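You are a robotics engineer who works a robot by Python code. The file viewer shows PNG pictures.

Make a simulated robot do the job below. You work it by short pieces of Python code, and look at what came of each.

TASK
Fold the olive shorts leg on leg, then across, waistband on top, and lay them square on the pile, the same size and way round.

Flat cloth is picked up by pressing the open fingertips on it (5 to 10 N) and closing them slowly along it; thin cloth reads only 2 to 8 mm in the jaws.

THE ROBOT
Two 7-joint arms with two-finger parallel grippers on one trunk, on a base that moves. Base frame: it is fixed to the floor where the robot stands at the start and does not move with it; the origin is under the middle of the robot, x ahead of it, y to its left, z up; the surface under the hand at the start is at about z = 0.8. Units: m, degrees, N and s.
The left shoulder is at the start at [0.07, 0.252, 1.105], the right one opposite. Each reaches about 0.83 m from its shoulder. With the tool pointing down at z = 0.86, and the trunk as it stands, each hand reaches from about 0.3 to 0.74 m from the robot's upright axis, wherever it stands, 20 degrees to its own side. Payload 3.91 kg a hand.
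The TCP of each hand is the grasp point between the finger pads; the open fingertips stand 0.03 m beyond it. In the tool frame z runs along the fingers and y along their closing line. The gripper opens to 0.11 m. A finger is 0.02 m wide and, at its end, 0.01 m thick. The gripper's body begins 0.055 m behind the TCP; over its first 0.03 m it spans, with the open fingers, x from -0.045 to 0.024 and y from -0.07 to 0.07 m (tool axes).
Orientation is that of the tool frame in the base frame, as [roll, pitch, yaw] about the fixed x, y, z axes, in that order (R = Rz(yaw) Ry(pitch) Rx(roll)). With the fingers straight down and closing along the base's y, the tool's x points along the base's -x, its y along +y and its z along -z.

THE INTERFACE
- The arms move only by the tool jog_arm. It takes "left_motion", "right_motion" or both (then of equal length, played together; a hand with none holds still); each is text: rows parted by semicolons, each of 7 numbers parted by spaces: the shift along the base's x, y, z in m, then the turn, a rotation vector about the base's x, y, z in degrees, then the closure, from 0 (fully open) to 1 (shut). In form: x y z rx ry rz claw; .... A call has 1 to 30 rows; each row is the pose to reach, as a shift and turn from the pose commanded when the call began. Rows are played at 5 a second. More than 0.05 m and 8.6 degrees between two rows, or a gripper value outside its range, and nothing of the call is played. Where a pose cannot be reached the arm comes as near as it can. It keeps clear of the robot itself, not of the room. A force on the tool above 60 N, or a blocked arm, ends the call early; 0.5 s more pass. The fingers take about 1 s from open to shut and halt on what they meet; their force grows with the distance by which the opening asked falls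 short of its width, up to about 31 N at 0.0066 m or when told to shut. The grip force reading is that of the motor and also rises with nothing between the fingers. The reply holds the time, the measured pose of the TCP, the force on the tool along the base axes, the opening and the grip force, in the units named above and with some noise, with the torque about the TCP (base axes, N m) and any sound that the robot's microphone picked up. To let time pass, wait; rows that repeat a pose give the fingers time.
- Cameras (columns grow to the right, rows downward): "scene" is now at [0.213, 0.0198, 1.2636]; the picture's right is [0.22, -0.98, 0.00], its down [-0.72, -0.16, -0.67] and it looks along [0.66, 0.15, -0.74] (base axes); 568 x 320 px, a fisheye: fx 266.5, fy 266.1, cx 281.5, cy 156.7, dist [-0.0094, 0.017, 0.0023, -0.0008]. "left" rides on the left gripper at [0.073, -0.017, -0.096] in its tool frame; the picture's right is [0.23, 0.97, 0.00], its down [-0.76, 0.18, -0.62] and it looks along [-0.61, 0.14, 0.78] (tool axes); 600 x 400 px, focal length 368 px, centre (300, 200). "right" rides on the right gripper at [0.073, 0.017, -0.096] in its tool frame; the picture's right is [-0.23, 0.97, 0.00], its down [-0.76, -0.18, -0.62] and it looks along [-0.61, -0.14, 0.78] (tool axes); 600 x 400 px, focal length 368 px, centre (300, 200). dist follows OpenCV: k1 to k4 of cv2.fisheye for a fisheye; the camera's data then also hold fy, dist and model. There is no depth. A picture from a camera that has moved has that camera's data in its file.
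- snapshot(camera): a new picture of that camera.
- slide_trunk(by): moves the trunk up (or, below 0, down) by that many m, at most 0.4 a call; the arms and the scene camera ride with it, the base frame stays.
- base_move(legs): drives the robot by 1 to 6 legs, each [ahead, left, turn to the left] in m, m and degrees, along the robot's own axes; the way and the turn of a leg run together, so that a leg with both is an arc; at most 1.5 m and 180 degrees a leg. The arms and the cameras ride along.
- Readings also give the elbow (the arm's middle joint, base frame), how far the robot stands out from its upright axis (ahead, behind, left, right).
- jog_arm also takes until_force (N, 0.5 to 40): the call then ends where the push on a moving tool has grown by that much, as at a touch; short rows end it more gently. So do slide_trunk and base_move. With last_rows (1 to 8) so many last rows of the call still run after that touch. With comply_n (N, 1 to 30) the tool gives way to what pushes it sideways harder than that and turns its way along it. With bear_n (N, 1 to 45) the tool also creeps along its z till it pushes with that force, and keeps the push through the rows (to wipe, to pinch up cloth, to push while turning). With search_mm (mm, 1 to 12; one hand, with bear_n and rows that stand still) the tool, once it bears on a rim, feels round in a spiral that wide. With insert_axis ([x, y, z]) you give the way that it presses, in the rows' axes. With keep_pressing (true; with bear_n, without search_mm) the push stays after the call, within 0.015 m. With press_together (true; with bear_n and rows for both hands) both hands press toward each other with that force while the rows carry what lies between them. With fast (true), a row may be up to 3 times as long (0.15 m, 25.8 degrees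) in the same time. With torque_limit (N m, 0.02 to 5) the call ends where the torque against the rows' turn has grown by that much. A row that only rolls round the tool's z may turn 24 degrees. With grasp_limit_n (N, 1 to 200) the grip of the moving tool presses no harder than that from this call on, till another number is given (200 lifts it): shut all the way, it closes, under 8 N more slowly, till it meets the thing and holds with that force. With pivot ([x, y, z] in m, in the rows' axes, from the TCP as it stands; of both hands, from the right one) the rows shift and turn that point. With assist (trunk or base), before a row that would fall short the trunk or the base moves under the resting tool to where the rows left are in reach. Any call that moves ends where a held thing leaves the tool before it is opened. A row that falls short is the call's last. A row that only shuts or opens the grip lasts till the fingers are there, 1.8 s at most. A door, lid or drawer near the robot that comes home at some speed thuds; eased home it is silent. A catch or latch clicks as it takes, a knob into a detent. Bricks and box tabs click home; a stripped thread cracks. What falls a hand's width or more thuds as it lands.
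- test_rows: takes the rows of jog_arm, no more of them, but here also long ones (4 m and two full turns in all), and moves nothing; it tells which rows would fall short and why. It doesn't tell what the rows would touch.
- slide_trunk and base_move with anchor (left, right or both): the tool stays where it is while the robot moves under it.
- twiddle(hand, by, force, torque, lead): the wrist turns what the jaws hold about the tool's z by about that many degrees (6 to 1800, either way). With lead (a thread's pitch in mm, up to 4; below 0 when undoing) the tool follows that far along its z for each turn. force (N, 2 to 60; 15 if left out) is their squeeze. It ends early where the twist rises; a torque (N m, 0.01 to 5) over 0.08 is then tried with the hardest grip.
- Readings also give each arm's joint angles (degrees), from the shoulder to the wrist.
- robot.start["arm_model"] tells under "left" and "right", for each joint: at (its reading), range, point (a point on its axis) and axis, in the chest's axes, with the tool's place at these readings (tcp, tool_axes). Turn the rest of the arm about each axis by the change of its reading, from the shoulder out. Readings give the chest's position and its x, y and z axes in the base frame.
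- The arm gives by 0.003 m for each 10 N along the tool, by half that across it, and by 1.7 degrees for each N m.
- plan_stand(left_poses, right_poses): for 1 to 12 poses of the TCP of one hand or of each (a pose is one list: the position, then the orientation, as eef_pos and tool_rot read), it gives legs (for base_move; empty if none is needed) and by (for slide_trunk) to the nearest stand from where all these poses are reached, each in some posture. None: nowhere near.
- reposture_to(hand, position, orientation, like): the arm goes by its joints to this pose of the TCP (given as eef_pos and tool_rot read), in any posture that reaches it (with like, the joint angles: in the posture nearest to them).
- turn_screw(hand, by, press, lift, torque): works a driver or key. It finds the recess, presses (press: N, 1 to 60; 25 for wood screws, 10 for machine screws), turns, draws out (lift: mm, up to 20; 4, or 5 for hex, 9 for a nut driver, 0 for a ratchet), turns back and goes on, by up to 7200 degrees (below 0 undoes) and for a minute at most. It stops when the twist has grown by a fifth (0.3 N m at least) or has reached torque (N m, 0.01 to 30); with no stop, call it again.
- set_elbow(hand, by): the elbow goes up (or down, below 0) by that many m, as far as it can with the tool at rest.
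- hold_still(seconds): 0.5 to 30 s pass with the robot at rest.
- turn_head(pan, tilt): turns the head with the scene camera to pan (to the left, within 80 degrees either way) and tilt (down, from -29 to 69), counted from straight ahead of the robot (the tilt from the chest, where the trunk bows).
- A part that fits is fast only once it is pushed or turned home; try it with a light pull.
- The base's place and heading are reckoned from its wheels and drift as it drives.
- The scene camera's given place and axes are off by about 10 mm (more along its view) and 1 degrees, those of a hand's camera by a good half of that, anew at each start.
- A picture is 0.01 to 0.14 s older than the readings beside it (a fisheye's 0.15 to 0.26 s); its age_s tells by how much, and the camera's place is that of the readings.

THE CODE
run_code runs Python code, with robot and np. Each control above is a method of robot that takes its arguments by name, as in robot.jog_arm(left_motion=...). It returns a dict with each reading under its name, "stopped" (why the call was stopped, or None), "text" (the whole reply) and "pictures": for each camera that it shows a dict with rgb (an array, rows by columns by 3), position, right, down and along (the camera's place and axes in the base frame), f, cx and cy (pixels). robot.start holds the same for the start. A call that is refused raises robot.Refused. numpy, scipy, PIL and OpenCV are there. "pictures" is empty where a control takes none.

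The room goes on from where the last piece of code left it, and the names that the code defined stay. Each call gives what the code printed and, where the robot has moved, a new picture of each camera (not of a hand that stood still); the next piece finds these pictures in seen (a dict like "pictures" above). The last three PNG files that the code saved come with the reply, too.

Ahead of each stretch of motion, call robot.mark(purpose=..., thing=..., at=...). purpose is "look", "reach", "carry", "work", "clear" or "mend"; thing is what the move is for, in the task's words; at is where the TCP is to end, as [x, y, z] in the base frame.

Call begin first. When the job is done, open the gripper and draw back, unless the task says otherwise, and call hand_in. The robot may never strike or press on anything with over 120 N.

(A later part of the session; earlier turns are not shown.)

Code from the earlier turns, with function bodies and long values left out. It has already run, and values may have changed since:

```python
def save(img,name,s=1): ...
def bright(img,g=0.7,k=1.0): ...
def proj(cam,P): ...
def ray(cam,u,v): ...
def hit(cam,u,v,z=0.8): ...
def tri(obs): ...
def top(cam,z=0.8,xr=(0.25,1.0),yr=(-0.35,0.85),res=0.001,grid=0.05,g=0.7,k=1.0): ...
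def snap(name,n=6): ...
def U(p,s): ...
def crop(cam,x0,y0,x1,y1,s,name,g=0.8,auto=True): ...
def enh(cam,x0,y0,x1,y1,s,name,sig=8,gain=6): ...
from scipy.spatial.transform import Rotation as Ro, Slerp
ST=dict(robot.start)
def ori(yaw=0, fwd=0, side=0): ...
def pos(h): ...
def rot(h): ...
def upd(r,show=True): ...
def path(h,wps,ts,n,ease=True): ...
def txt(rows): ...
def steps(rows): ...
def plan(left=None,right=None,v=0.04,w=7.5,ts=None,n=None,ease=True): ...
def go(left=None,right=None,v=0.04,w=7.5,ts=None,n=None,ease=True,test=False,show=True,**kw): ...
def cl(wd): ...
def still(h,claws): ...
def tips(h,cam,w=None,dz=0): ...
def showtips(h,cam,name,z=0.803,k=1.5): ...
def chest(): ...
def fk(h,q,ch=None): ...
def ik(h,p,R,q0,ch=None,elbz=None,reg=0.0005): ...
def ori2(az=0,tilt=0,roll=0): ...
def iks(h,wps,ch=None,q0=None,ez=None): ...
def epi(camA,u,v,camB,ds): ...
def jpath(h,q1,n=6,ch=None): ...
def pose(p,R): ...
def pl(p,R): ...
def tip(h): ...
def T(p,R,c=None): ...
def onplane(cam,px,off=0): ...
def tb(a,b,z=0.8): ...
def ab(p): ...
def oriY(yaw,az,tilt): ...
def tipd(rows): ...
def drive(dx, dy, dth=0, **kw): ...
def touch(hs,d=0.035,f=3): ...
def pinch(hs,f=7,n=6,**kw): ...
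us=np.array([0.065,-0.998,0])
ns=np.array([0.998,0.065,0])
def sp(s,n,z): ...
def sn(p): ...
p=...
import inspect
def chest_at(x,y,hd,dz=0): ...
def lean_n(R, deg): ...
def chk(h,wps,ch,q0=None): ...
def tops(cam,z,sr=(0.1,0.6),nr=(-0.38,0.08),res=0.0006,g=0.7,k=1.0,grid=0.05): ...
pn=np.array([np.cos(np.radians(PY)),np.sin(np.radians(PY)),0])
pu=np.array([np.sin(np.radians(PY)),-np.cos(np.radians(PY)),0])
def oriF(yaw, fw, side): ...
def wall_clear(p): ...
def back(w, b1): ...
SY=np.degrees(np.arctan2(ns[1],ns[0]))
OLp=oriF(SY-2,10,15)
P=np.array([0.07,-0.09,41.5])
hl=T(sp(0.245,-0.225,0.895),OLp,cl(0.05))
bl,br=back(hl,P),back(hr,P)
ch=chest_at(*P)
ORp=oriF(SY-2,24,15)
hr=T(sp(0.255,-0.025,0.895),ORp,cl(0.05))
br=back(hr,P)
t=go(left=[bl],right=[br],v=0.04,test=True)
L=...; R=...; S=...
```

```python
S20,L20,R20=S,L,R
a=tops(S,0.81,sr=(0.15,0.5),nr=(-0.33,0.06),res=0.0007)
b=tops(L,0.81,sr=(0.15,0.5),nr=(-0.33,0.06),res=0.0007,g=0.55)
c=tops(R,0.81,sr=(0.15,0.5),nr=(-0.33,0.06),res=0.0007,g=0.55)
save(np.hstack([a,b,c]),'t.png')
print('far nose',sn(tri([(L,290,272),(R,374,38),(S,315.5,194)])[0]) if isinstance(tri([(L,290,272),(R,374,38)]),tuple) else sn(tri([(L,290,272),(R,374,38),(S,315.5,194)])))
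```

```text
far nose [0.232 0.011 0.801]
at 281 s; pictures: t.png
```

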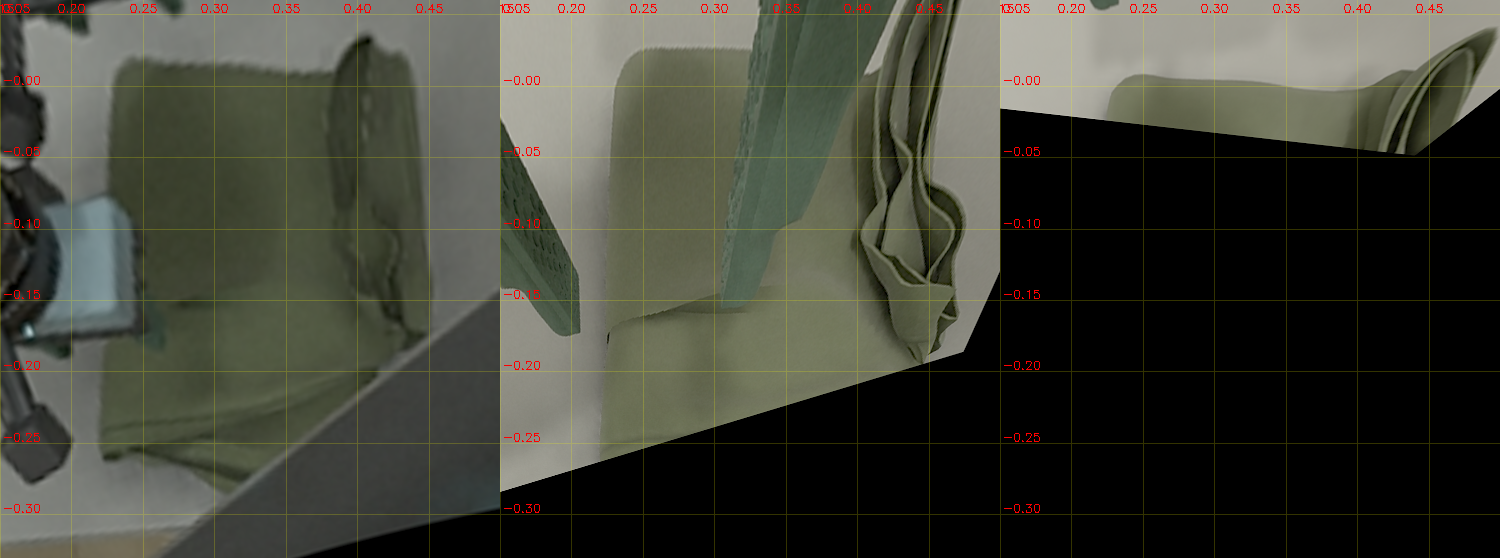

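```python
OLp=oriF(SY-2,10,12); ORp=oriF(SY-2,24,12)
wl=T(sp(0.239,-0.238,0.822),OLp,cl(0.05)); wr=T(sp(0.245,-0.022,0.823),ORp,cl(0.05))
robot.mark(purpose='reach',thing='cross fold of the olive shorts',at=[float(x) for x in (wl[0]-[0,0,0.012]).round(3)])
t=go(left=[wl],right=[wr],v=0.025,test=True)
if 'every row' in t['text']:
    go(left=[wl],right=[wr],v=0.025)
    L=snap('left',6); R=snap('right',6)
    save(bright(L['rgb'],0.6),'l.png',1.5); save(bright(R['rgb'],0.6),'r.png',1.5)
```

```text
4 rows; every row is in reach
t 282.3 stopped: None
  left [0.3827, 0.0422, 0.8505] [-167.9, 9.7, -176.3] F [0.2, 0.1, -0.3] w 0.0493 g 0.1
  right [0.5915, 0.0491, 0.8502] [-166.8, 23.6, -172.8] F [0.2, 0.3, 0.1] w 0.049 g 0.0
   left joints allow a turn about the tool's z of: [230.0, -150.0] | right joints allow a turn about the tool's z of: [270.0, -100.0]
at 282 s; pictures: scene, right, left, l.png, r.png
```

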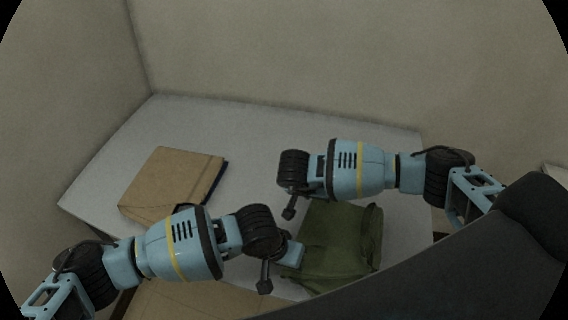

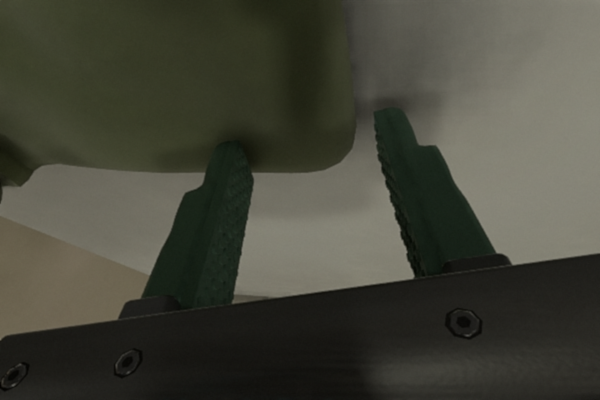

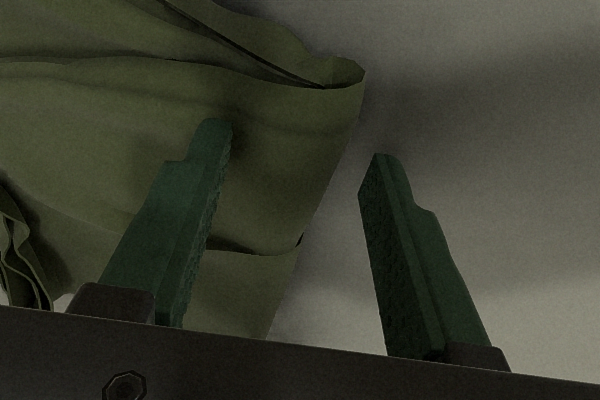

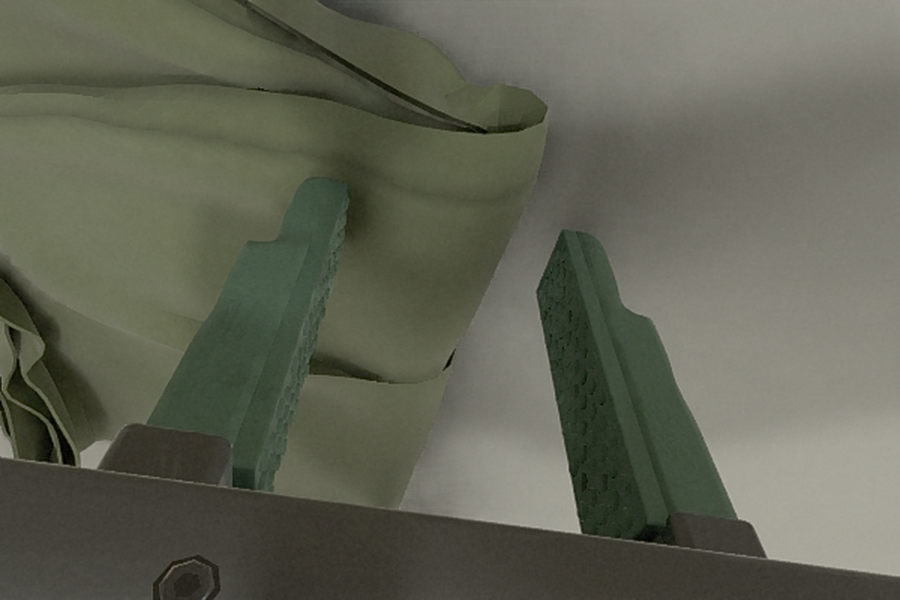

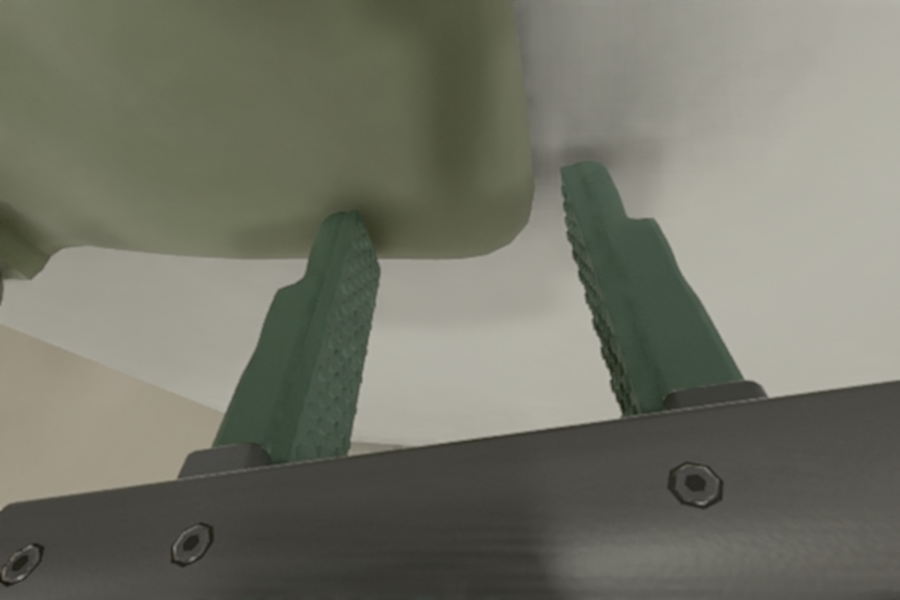

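```python
r=go(left=[(pos('left')+us*0.006+[0,0,-0.018],)],right=[(pos('right')+us*0.004-ns*0.003+[0,0,-0.018],)],v=0.004,ease=False,until_force=3,show=False)
print(r['stopped'],sn(tip('left')),sn(tip('right')),ST['left_wrist_force'],ST['right_wrist_force'])
L=snap('left',4); R=snap('right',4)
save(np.hstack([bright(L['rgb'],0.6),bright(R['rgb'],0.6)]),'b.png',1.2)
r=pinch(['left','right'],f=6,n=7)
print(sn(tip('left')),sn(tip('right')))
L=snap('left',6); R=snap('right',6)
save(bright(L['rgb'],0.6),'l.png',1.5); save(bright(R['rgb'],0.6),'r.png',1.5)
```

```text
stopped in row 5 (right hand): the force on the tool changed by as much as was asked; the commanded pose now lies on the row's line, as far along as the tool got [ 0.243 -0.238  0.811] [ 0.248 -0.024  0.813] [0.4, 0.0, -0.2] [0.4, 0.2, 1.0]
t 292.2 stopped: None
  left [0.3853, 0.0359, 0.837] [-167.4, 10.2, -176.1] F [2.2, -0.2, 8.7] w 0.0105 g 31.2
  right [0.591, 0.0469, 0.8387] [-166.6, 23.8, -172.8] F [0.0, 0.4, 7.3] w 0.0103 g 29.2
   left joints allow a turn about the tool's z of: [230.0, -150.0] | right joints allow a turn about the tool's z of: [270.0, -100.0]
[ 0.246 -0.236  0.808] [ 0.248 -0.023  0.812]
at 292 s; pictures: scene, right, left, b.png, l.png, r.png
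```

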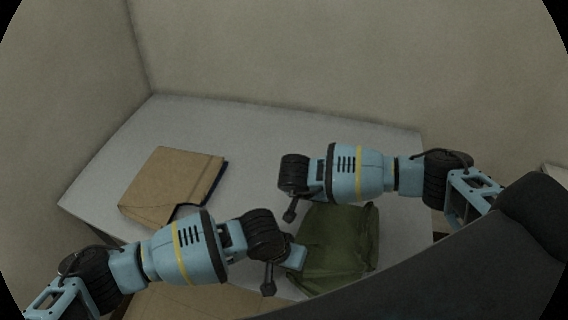

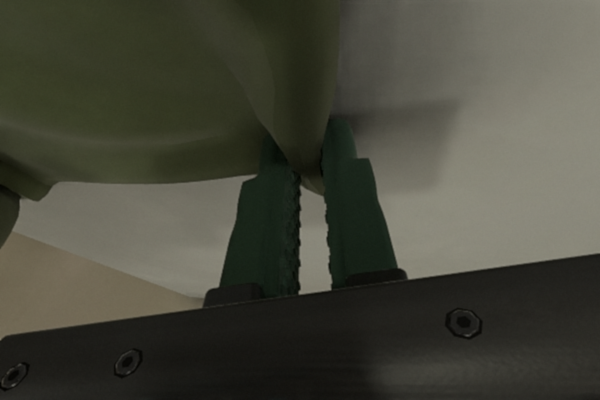

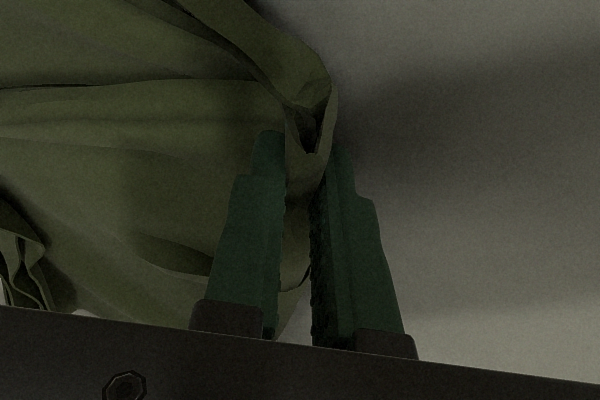

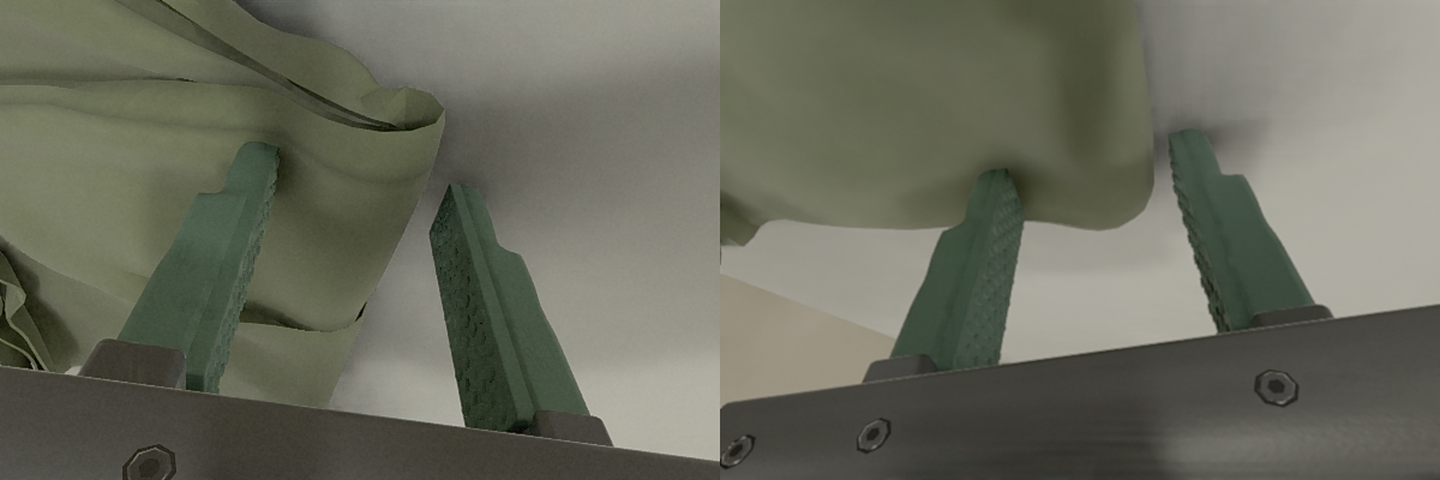

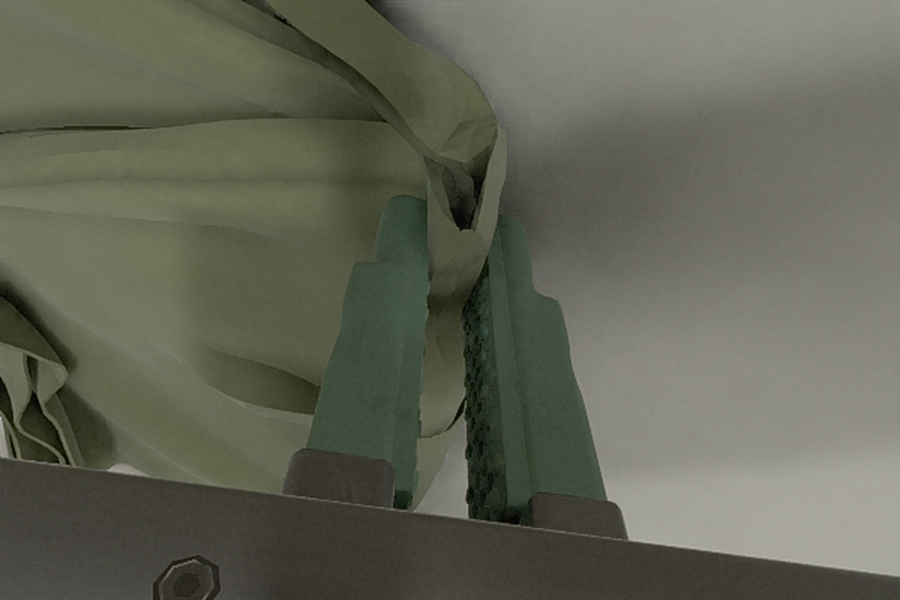

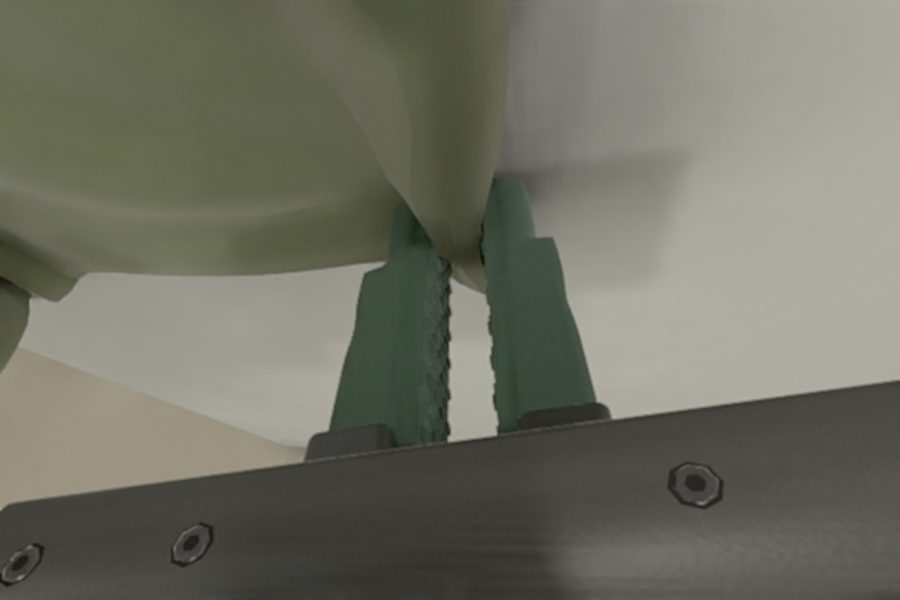

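```python
OLp,ORp=rot('left'),rot('right')
robot.mark(purpose='carry',thing='folded olive shorts to the pile',at=[0.39,-0.045,1.145])
WL=[T(sp(0.255,-0.239,0.87),OLp),T(sp(0.30,-0.24,0.99),OLp),T(sp(0.33,-0.24,1.115),OLp)]
WR=[T(sp(0.257,-0.021,0.873),ORp),T(sp(0.302,-0.02,0.993),ORp),T(sp(0.332,-0.02,1.118),ORp)]
t=go(left=WL,right=WR,v=0.025,test=True)
if 'every row' in t['text']:
    go(left=WL,right=WR,v=0.025)
    S=snap('scene',8); L=snap('left',6); R=snap('right',6)
    crop(S,200,80,440,320,4,'s.png')
    save(bright(L['rgb'],0.6),'l.png',1.5); save(bright(R['rgb'],0.6),'r.png',1.5)
```

```text
17 rows; every row is in reach
t 296.1 stopped: None
  left [0.3854, -0.0483, 1.1396] [-167.9, 9.9, -176.1] F [2.9, 0.2, -1.9] w 0.0097 g 28.7
  right [0.5988, -0.0385, 1.1422] [-166.6, 23.4, -172.7] F [-2.6, -0.1, -1.3] w 0.009 g 25.0
   left joints allow a turn about the tool's z of: [240.0, -100.0] | right joints allow a turn about the tool's z of: [250.0, -90.0]
at 300 s; pictures: scene, right, left, s.png, l.png, r.png
```

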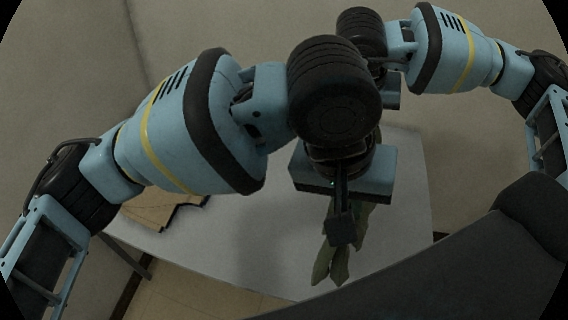

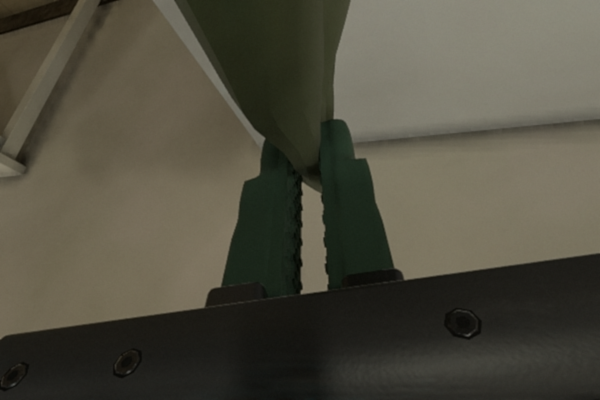

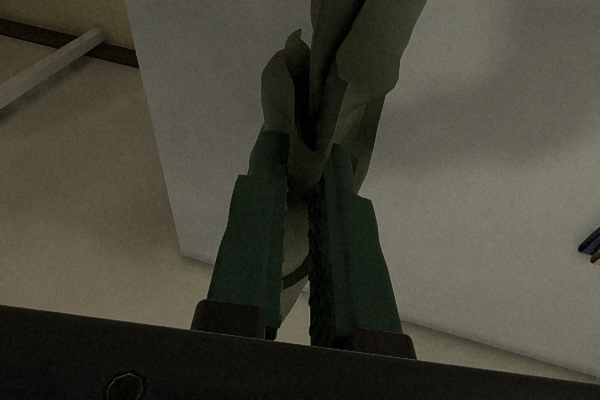

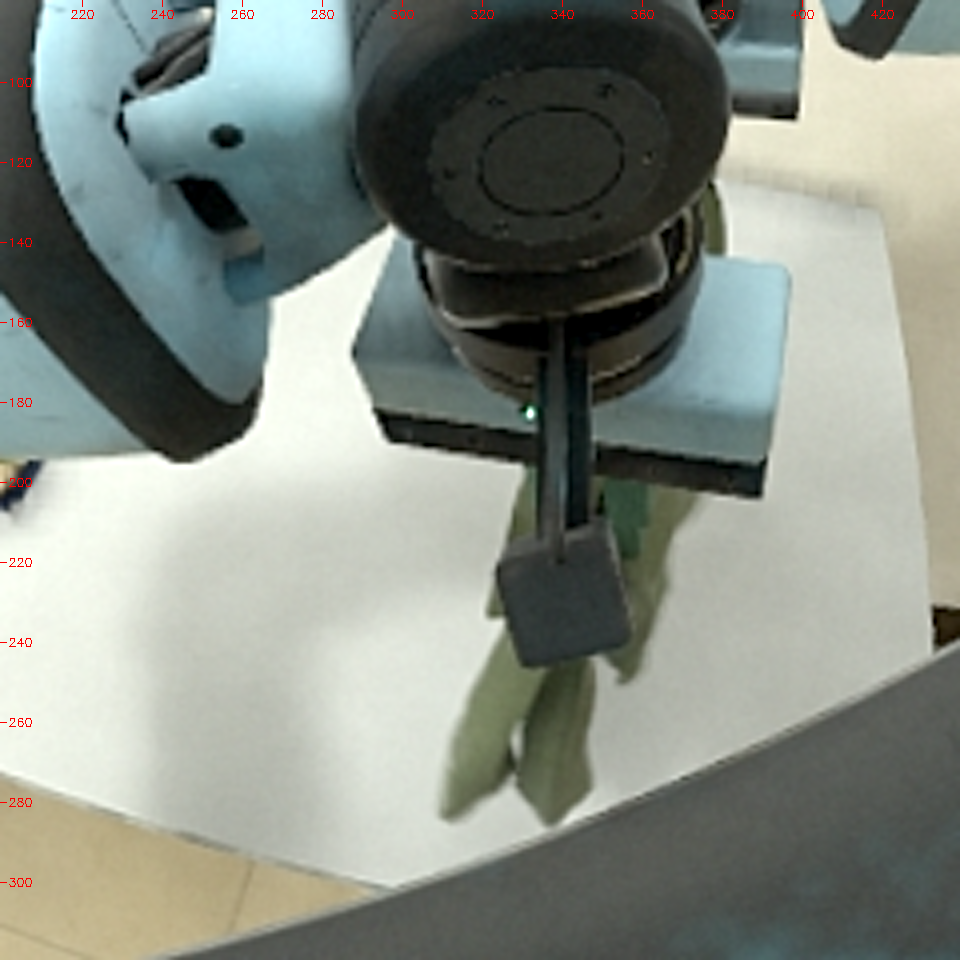

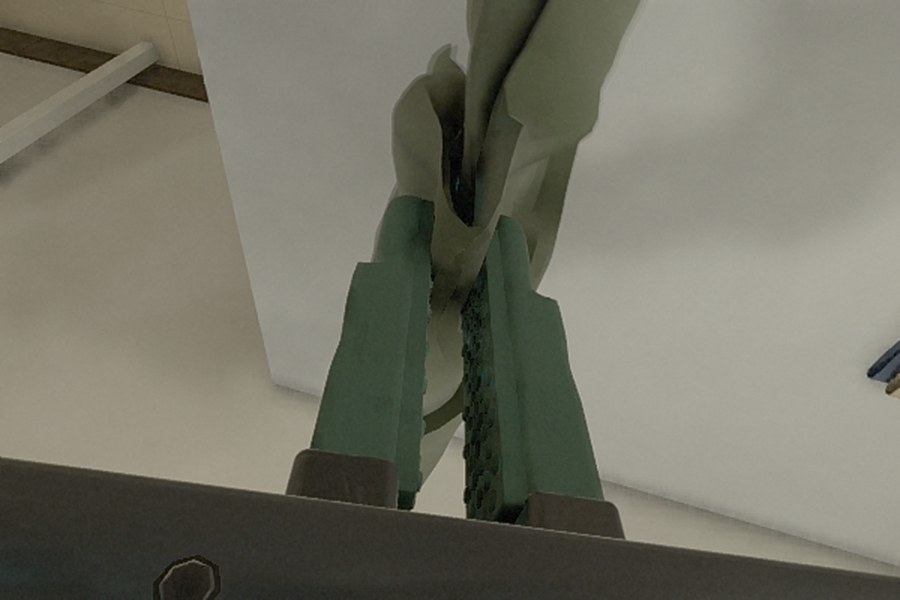

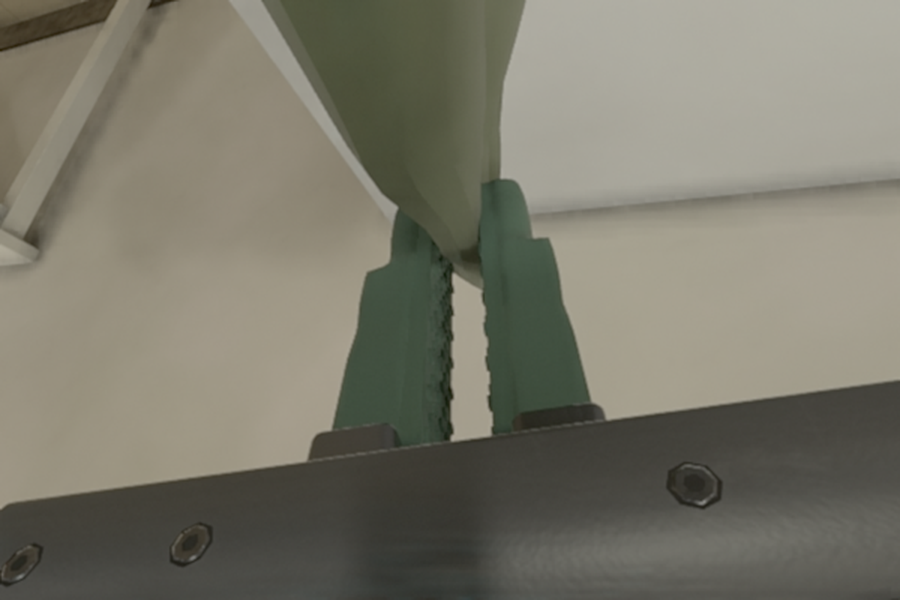

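```python
S21,L21=S,L
crop(L,240,0,440,200,5,'l.png',g=0.7)
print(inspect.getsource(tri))
p=tri([(L,299,31),(S,356,250)]); print(p,sn(p))
for z in (0.84,0.86,0.88,0.9): print(z,sn(hit(L,299,31,z)),sn(hit(S,356,250,z)))
for z in (0.92,0.95): print(z,sn(hit(S,310,284,z)),sn(hit(S,337,286,z)))
crop(S20,100,130,250,250,7,'p.png')
```

```text
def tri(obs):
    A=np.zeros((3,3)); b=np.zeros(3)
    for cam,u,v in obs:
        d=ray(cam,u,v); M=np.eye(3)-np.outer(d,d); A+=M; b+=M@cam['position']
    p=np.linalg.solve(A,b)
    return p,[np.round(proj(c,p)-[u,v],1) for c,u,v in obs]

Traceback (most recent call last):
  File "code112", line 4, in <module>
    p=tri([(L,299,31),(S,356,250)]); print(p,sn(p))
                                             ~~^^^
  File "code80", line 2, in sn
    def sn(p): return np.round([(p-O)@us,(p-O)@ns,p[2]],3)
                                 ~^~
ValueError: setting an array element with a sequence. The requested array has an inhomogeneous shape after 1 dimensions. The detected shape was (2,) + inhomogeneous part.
at 300 s; pictures: l.png
```

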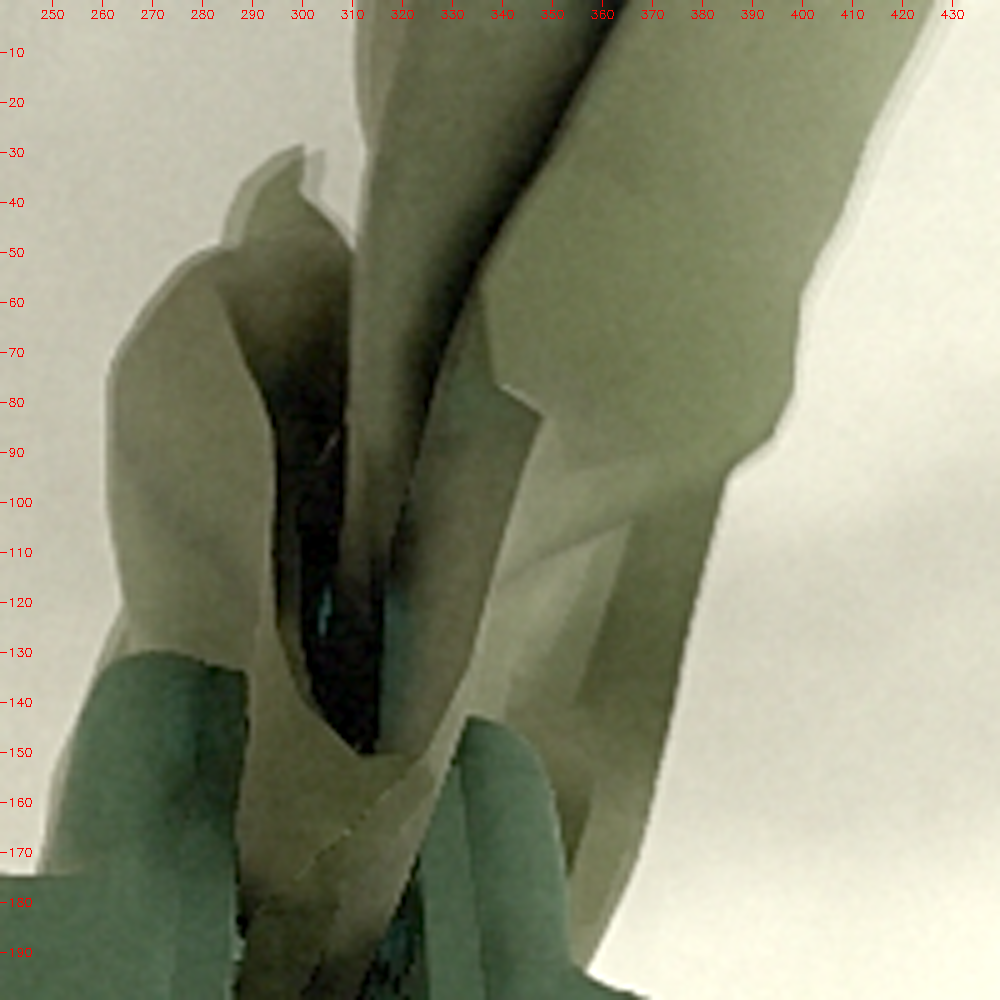

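```python
S=snap('scene',8); L=snap('left',6); S21,L21=S,L
p,e=tri([(L,300,30),(S,356,250)]); print(p,e,sn(p))
for z in (0.84,0.86,0.88,0.9): print(z,sn(hit(L,300,30,z)),sn(hit(S,356,250,z)))
for z in (0.92,0.95): print(z,sn(hit(S,310,284,z)),sn(hit(S,337,286,z)))
crop(S20,100,130,250,250,7,'p.png')
crop(S,290,180,390,300,8,'s.png')
save(bright(L['rgb'],0.6),'l.png',1.5)
```

```text
[ 0.38582926 -0.07844981  1.02493693] [array([-3.7, -0. ]), array([-1.2,  0. ])] [ 0.353 -0.248  1.025]
0.84 [ 0.382 -0.168  0.84 ] [ 0.38  -0.149  0.84 ]
0.86 [ 0.378 -0.177  0.86 ] [ 0.377 -0.16   0.86 ]
0.88 [ 0.375 -0.185  0.88 ] [ 0.374 -0.17   0.88 ]
0.9 [ 0.372 -0.194  0.9  ] [ 0.372 -0.181  0.9  ]
0.92 [ 0.298 -0.293  0.92 ] [ 0.35  -0.281  0.92 ]
0.95 [ 0.298 -0.303  0.95 ] [ 0.347 -0.292  0.95 ]
at 300 s; pictures: p.png, s.png, l.png
```

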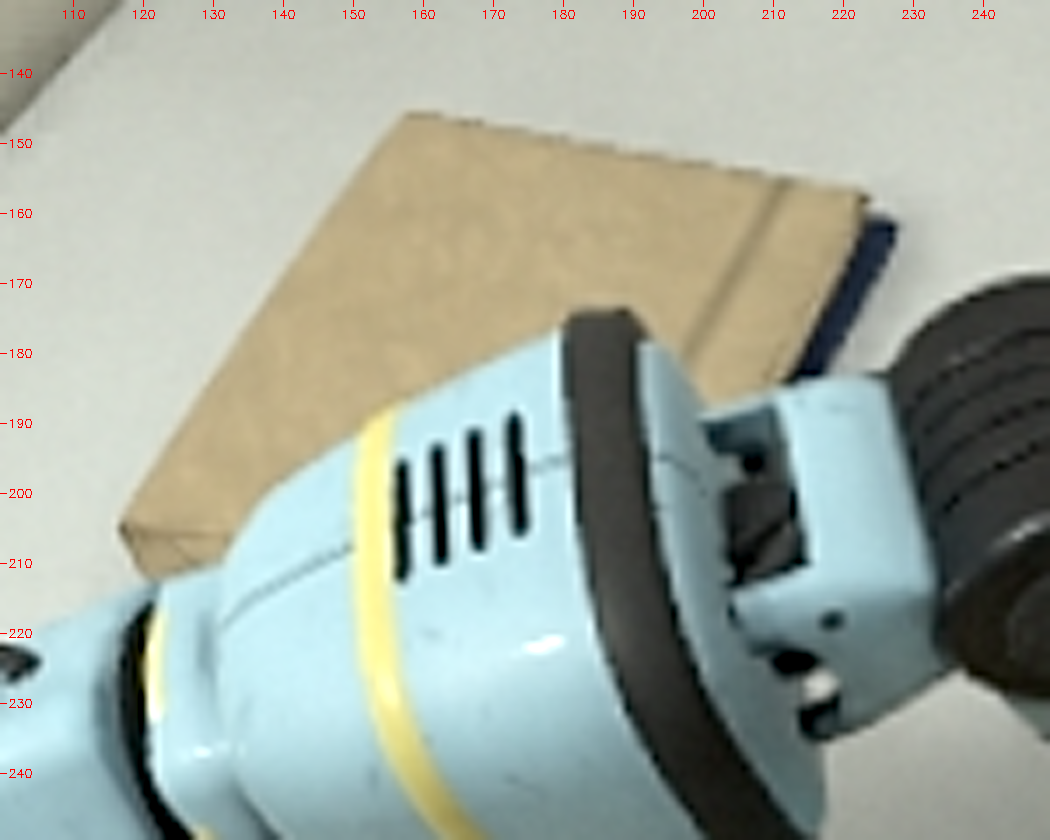

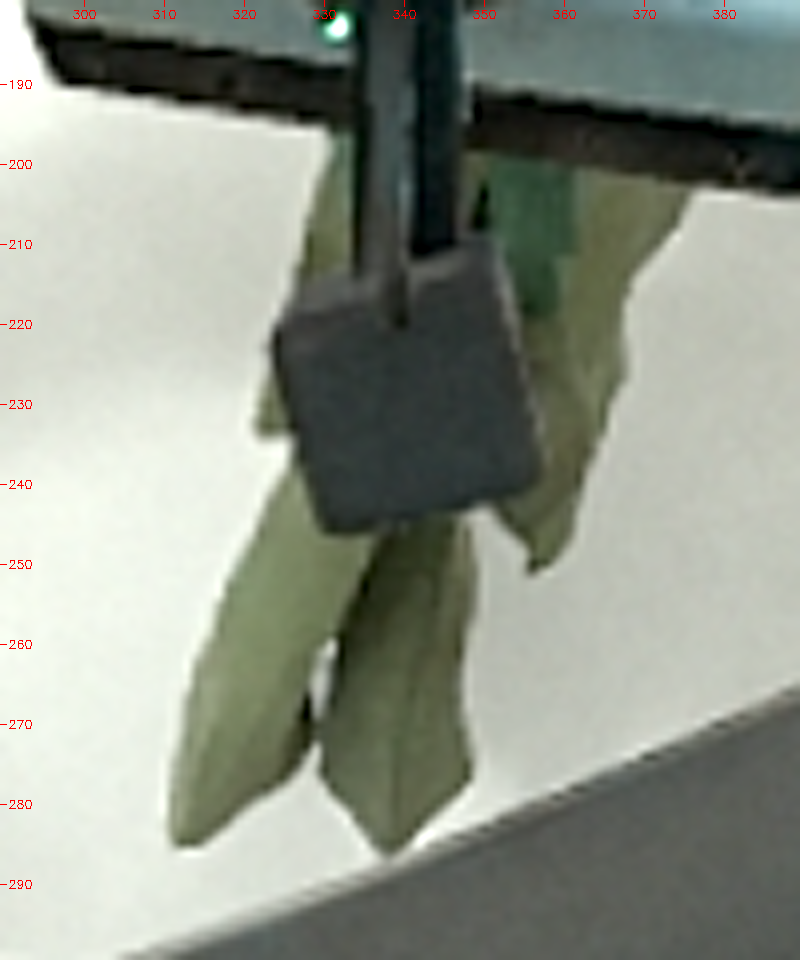

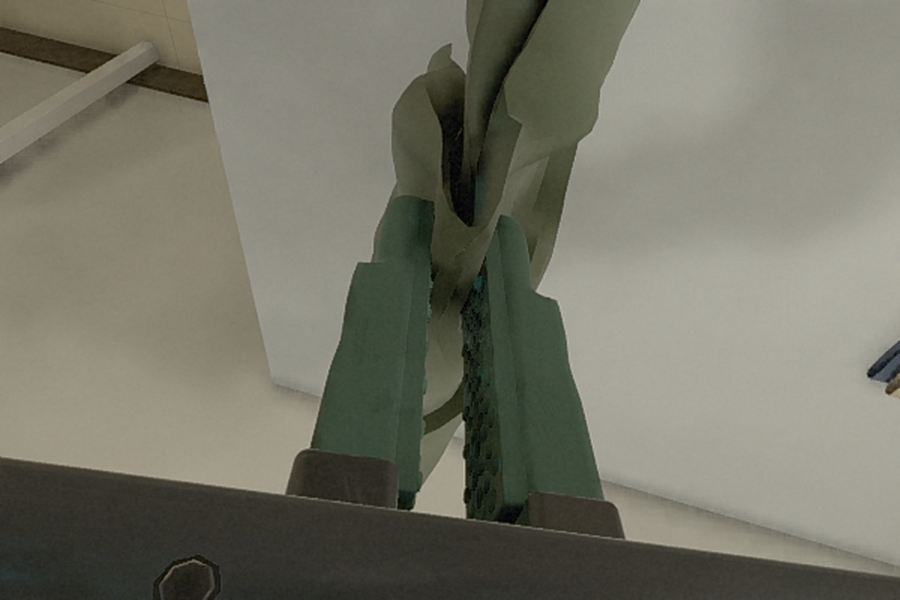

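```python
for u,v in ((157,146),(223.5,157.5),(117,204.5)): print(hit(S20,u,v,0.826).round(3))
def pp(u,n,h): return np.array([0.595,0.638,0.828])+pu*u+pn*n+[0,0,h]
dY=6.3; RzY=Ro.from_euler('z',dY,degrees=True)
def side(Rr,deg): return Ro.from_rotvec(np.radians(-deg)*pn)*Rr
for Q in ((0.065,0.25,48),(0.07,0.265,48),(0.075,0.26,48)):
    ch=chest_at(*Q); print(Q)
    for h,n,R0 in (('left',-0.25,RzY*OLp),('right',-0.031,RzY*ORp)):
        wps=[T(pp(u,n,hh),side(R0,sd)) for u,hh,sd in ((0.28,0.27,0),(0.27,0.225,4),(0.225,0.18,8),(0.15,0.148,8),(0.08,0.075,8),(0.02,0.008,8))]
        o=chk(h,wps,ch)
        print('  ',h,np.round([x[1] for x in o],3),o[0][0].round(0),o[1][0].round(0),o[-1][0].round(0),'wall',round(wall_clear(o[-1][3]),3))
```

```text
[0.587 0.639 0.826]
[0.64  0.375 0.826]
[0.322 0.585 0.826]
(0.065, 0.25, 48)
   left [0. 0. 0. 0. 0. 0.] [ 89. -12. -74.  97.  78. -93.  66.] [ 83.  -7. -77.  99.  75. -88.  64.] [ 65.  21. -79.  82.  76. -67.  18.] wall 0.143
   right [0.    0.    0.    0.    0.    0.011] [ 112.   52. -101.  115. -104.  103.  -83.] [ 108.   47. -104.  111. -107.  102.  -81.] [  78.  -16. -107.   11. -114.   77. -107.] wall 0.494
(0.07, 0.265, 48)
   left [0. 0. 0. 0. 0. 0.] [ 89. -13. -74.  98.  78. -93.  68.] [ 83.  -8. -77. 100.  75. -88.  66.] [ 65.  21. -81.  85.  75. -67.  21.] wall 0.127
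   right [0.    0.    0.    0.    0.    0.003] [ 113.   54. -101.  118. -104.  104.  -82.] [ 108.   50. -104.  115. -107.  102.  -80.] [  77.  -16. -108.   11. -113.   78. -107.] wall 0.481
(0.075, 0.26, 48)
   left [0. 0. 0. 0. 0. 0.] [ 89. -12. -74.  99.  78. -94.  69.] [ 83.  -7. -77. 102.  75. -88.  66.] [ 65.  22. -80.  86.  75. -67.  20.] wall 0.13
   right [0.    0.    0.    0.    0.    0.005] [ 113.   53. -100.  118. -103.  104.  -81.] [ 108.   49. -104.  115. -107.  103.  -79.] [  77.  -16. -108.   11. -113.   78. -107.] wall 0.484
at 300 s; pictures: none, as the robot has not moved
```

```python
for Q in ((0.075,0.28,50),(0.075,0.275,52),(0.075,0.27,54)):
    ch=chest_at(*Q); print(Q)
    for h,n,R0 in (('left',-0.25,RzY*OLp),('right',-0.031,RzY*ORp)):
        wps=[T(pp(u,n,hh),side(R0,sd)) for u,hh,sd in ((0.28,0.27,0),(0.27,0.225,4),(0.225,0.18,8),(0.15,0.148,8),(0.08,0.075,8),(0.02,0.008,8),(-0.01,0.02,4))]
        o=chk(h,wps,ch)
        print('  ',h,np.round([x[1] for x in o],3),o[0][0].round(0),o[-2][0].round(0),'wall',round(wall_clear(o[-1][3]),3))
    b0=np.array(ST['robot x, y, heading']); Rz=Ro.from_euler('z',Q[2]-b0[2],degrees=True)
    for h in ('left','right'):
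        p=Rz.apply(tip(h)-[b0[0],b0[1],0])+[Q[0],Q[1],0]; d=p-pp(0,0,0); print('   after ride',h,round(d@pu,3),round(d@pn,3))
```

```text
(0.075, 0.28, 50)
   left [0. 0. 0. 0. 0. 0. 0.] [ 89. -16. -75.  97.  78. -93.  69.] [ 66.  19. -83.  86.  75. -66.  22.] wall 0.11
   right [0. 0. 0. 0. 0. 0. 0.] [ 113.   59. -101.  123. -104.  105.  -81.] [  81.   -2. -108.   37. -114.   84.  -94.] wall 0.479
   after ride left 0.245 -0.25
   after ride right 0.239 -0.03
(0.075, 0.275, 52)
   left [0. 0. 0. 0. 0. 0. 0.] [ 89. -17. -75.  96.  78. -93.  67.] [ 66.  17. -82.  83.  75. -67.  20.] wall 0.122
   right [0. 0. 0. 0. 0. 0. 0.] [ 114.   62. -101.  124. -103.  106.  -80.] [  81.    0. -108.   40. -113.   84.  -92.] wall 0.481
   after ride left 0.239 -0.252
   after ride right 0.225 -0.032
(0.075, 0.27, 54)
   left [0. 0. 0. 0. 0. 0. 0.] [ 89. -18. -75.  95.  79. -93.  65.] [ 66.  15. -82.  81.  76. -68.  17.] wall 0.135
   right [0. 0. 0. 0. 0. 0. 0.] [ 114.   64. -101.  125. -103.  106.  -79.] [  82.    3. -108.   42. -113.   85.  -90.] wall 0.483
   after ride left 0.232 -0.254
   after ride right 0.211 -0.035
at 300 s; pictures: none, as the robot has not moved
```

```python
crop(S21,60,200,200,320,8,'s.png')
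for u,v in ((57,204),(151,95)): print(hit(S20,u,v,0.8).round(3))
```

```text
[0.191 0.861 0.8  ]
[0.878 0.989 0.8  ]
at 300 s; pictures: s.png
```

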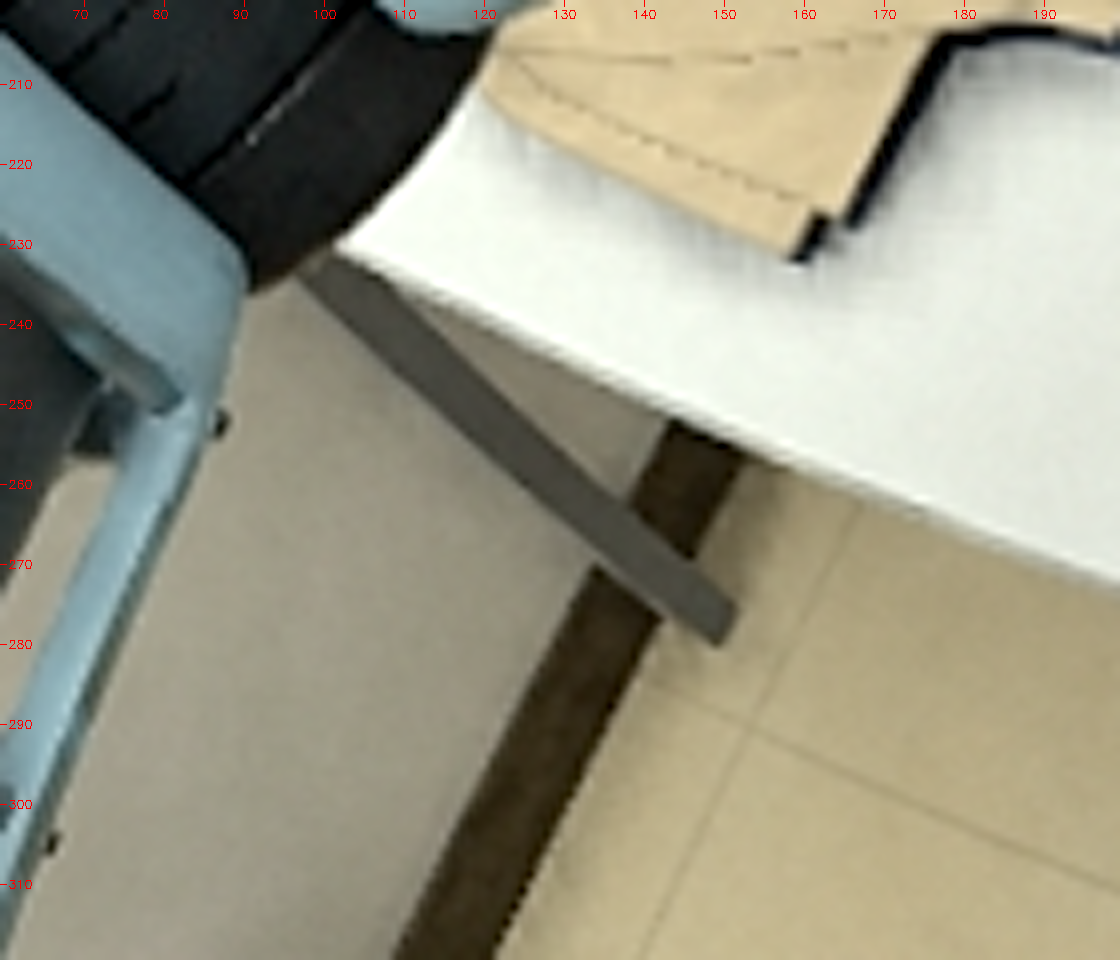

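```python
for u,v in ((152.5,257.5),(142,277),(131,299),(121,319),(149.5,280.5)): 
    p=hit(S21,u,v,0.0); print(p.round(3),round(wall_clear(p),3))
for u,v in ((158.5,232),(165.5,227.5),(176.5,204),(122,206)): print(hit(S21,u,v,0.82).round(3))
```

```text
[0.363 0.904 0.   ] -0.027
[0.222 0.884 0.   ] -0.025
[0.07  0.859 0.   ] -0.02
[-0.067  0.839  0.   ] -0.018
[0.231 0.827 0.   ] 0.032
[0.322 0.397 0.82 ]
[0.344 0.387 0.82 ]
[0.424 0.407 0.82 ]
[0.329 0.569 0.82 ]
at 300 s; pictures: none, as the robot has not moved
```

```python
Q1=np.array([0.072,0.222,48.2])
robot.mark(purpose='carry',thing='folded olive shorts to the pile',at=[0.39,0.305,1.14])
b0=np.array(ST['robot x, y, heading']); d=Q1-b0; drive(d[0],d[1],d[2])
def un(p): d=np.array(p)-pp(0,0,0); return np.round([d@pu,d@pn,d[2]],3)
print(un(tip('left')),un(tip('right')),ST['stands out'],ST['left_elbow'])
robot.hold_still(seconds=0.5) if False else None
S=snap('scene',8); L=snap('left',6); R=snap('right',6)
save(bright(S['rgb'],0.7),'s.png',2)
save(bright(L['rgb'],0.6),'l.png',1.5); save(bright(R['rgb'],0.6),'r.png',1.5)
```

```text
t 302.5 stopped: None
  left [0.3808, 0.2969, 1.1395] [-168.0, 9.9, -169.5] F [2.3, 0.4, -1.7] w 0.0097 g 27.9
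  right [0.5924, 0.3319, 1.1422] [-167.3, 23.2, -166.3] F [-2.3, -0.2, -1.3] w 0.009 g 24.5
base [0.0773, 0.2213, 48.3]
[ 0.309 -0.261  0.283] [ 0.307 -0.039  0.287] [0.47, 0.28, 0.32, 0.57] [0.1731, 0.5691, 1.22]
at 307 s; pictures: scene, right, left, s.png, l.png, r.png
```

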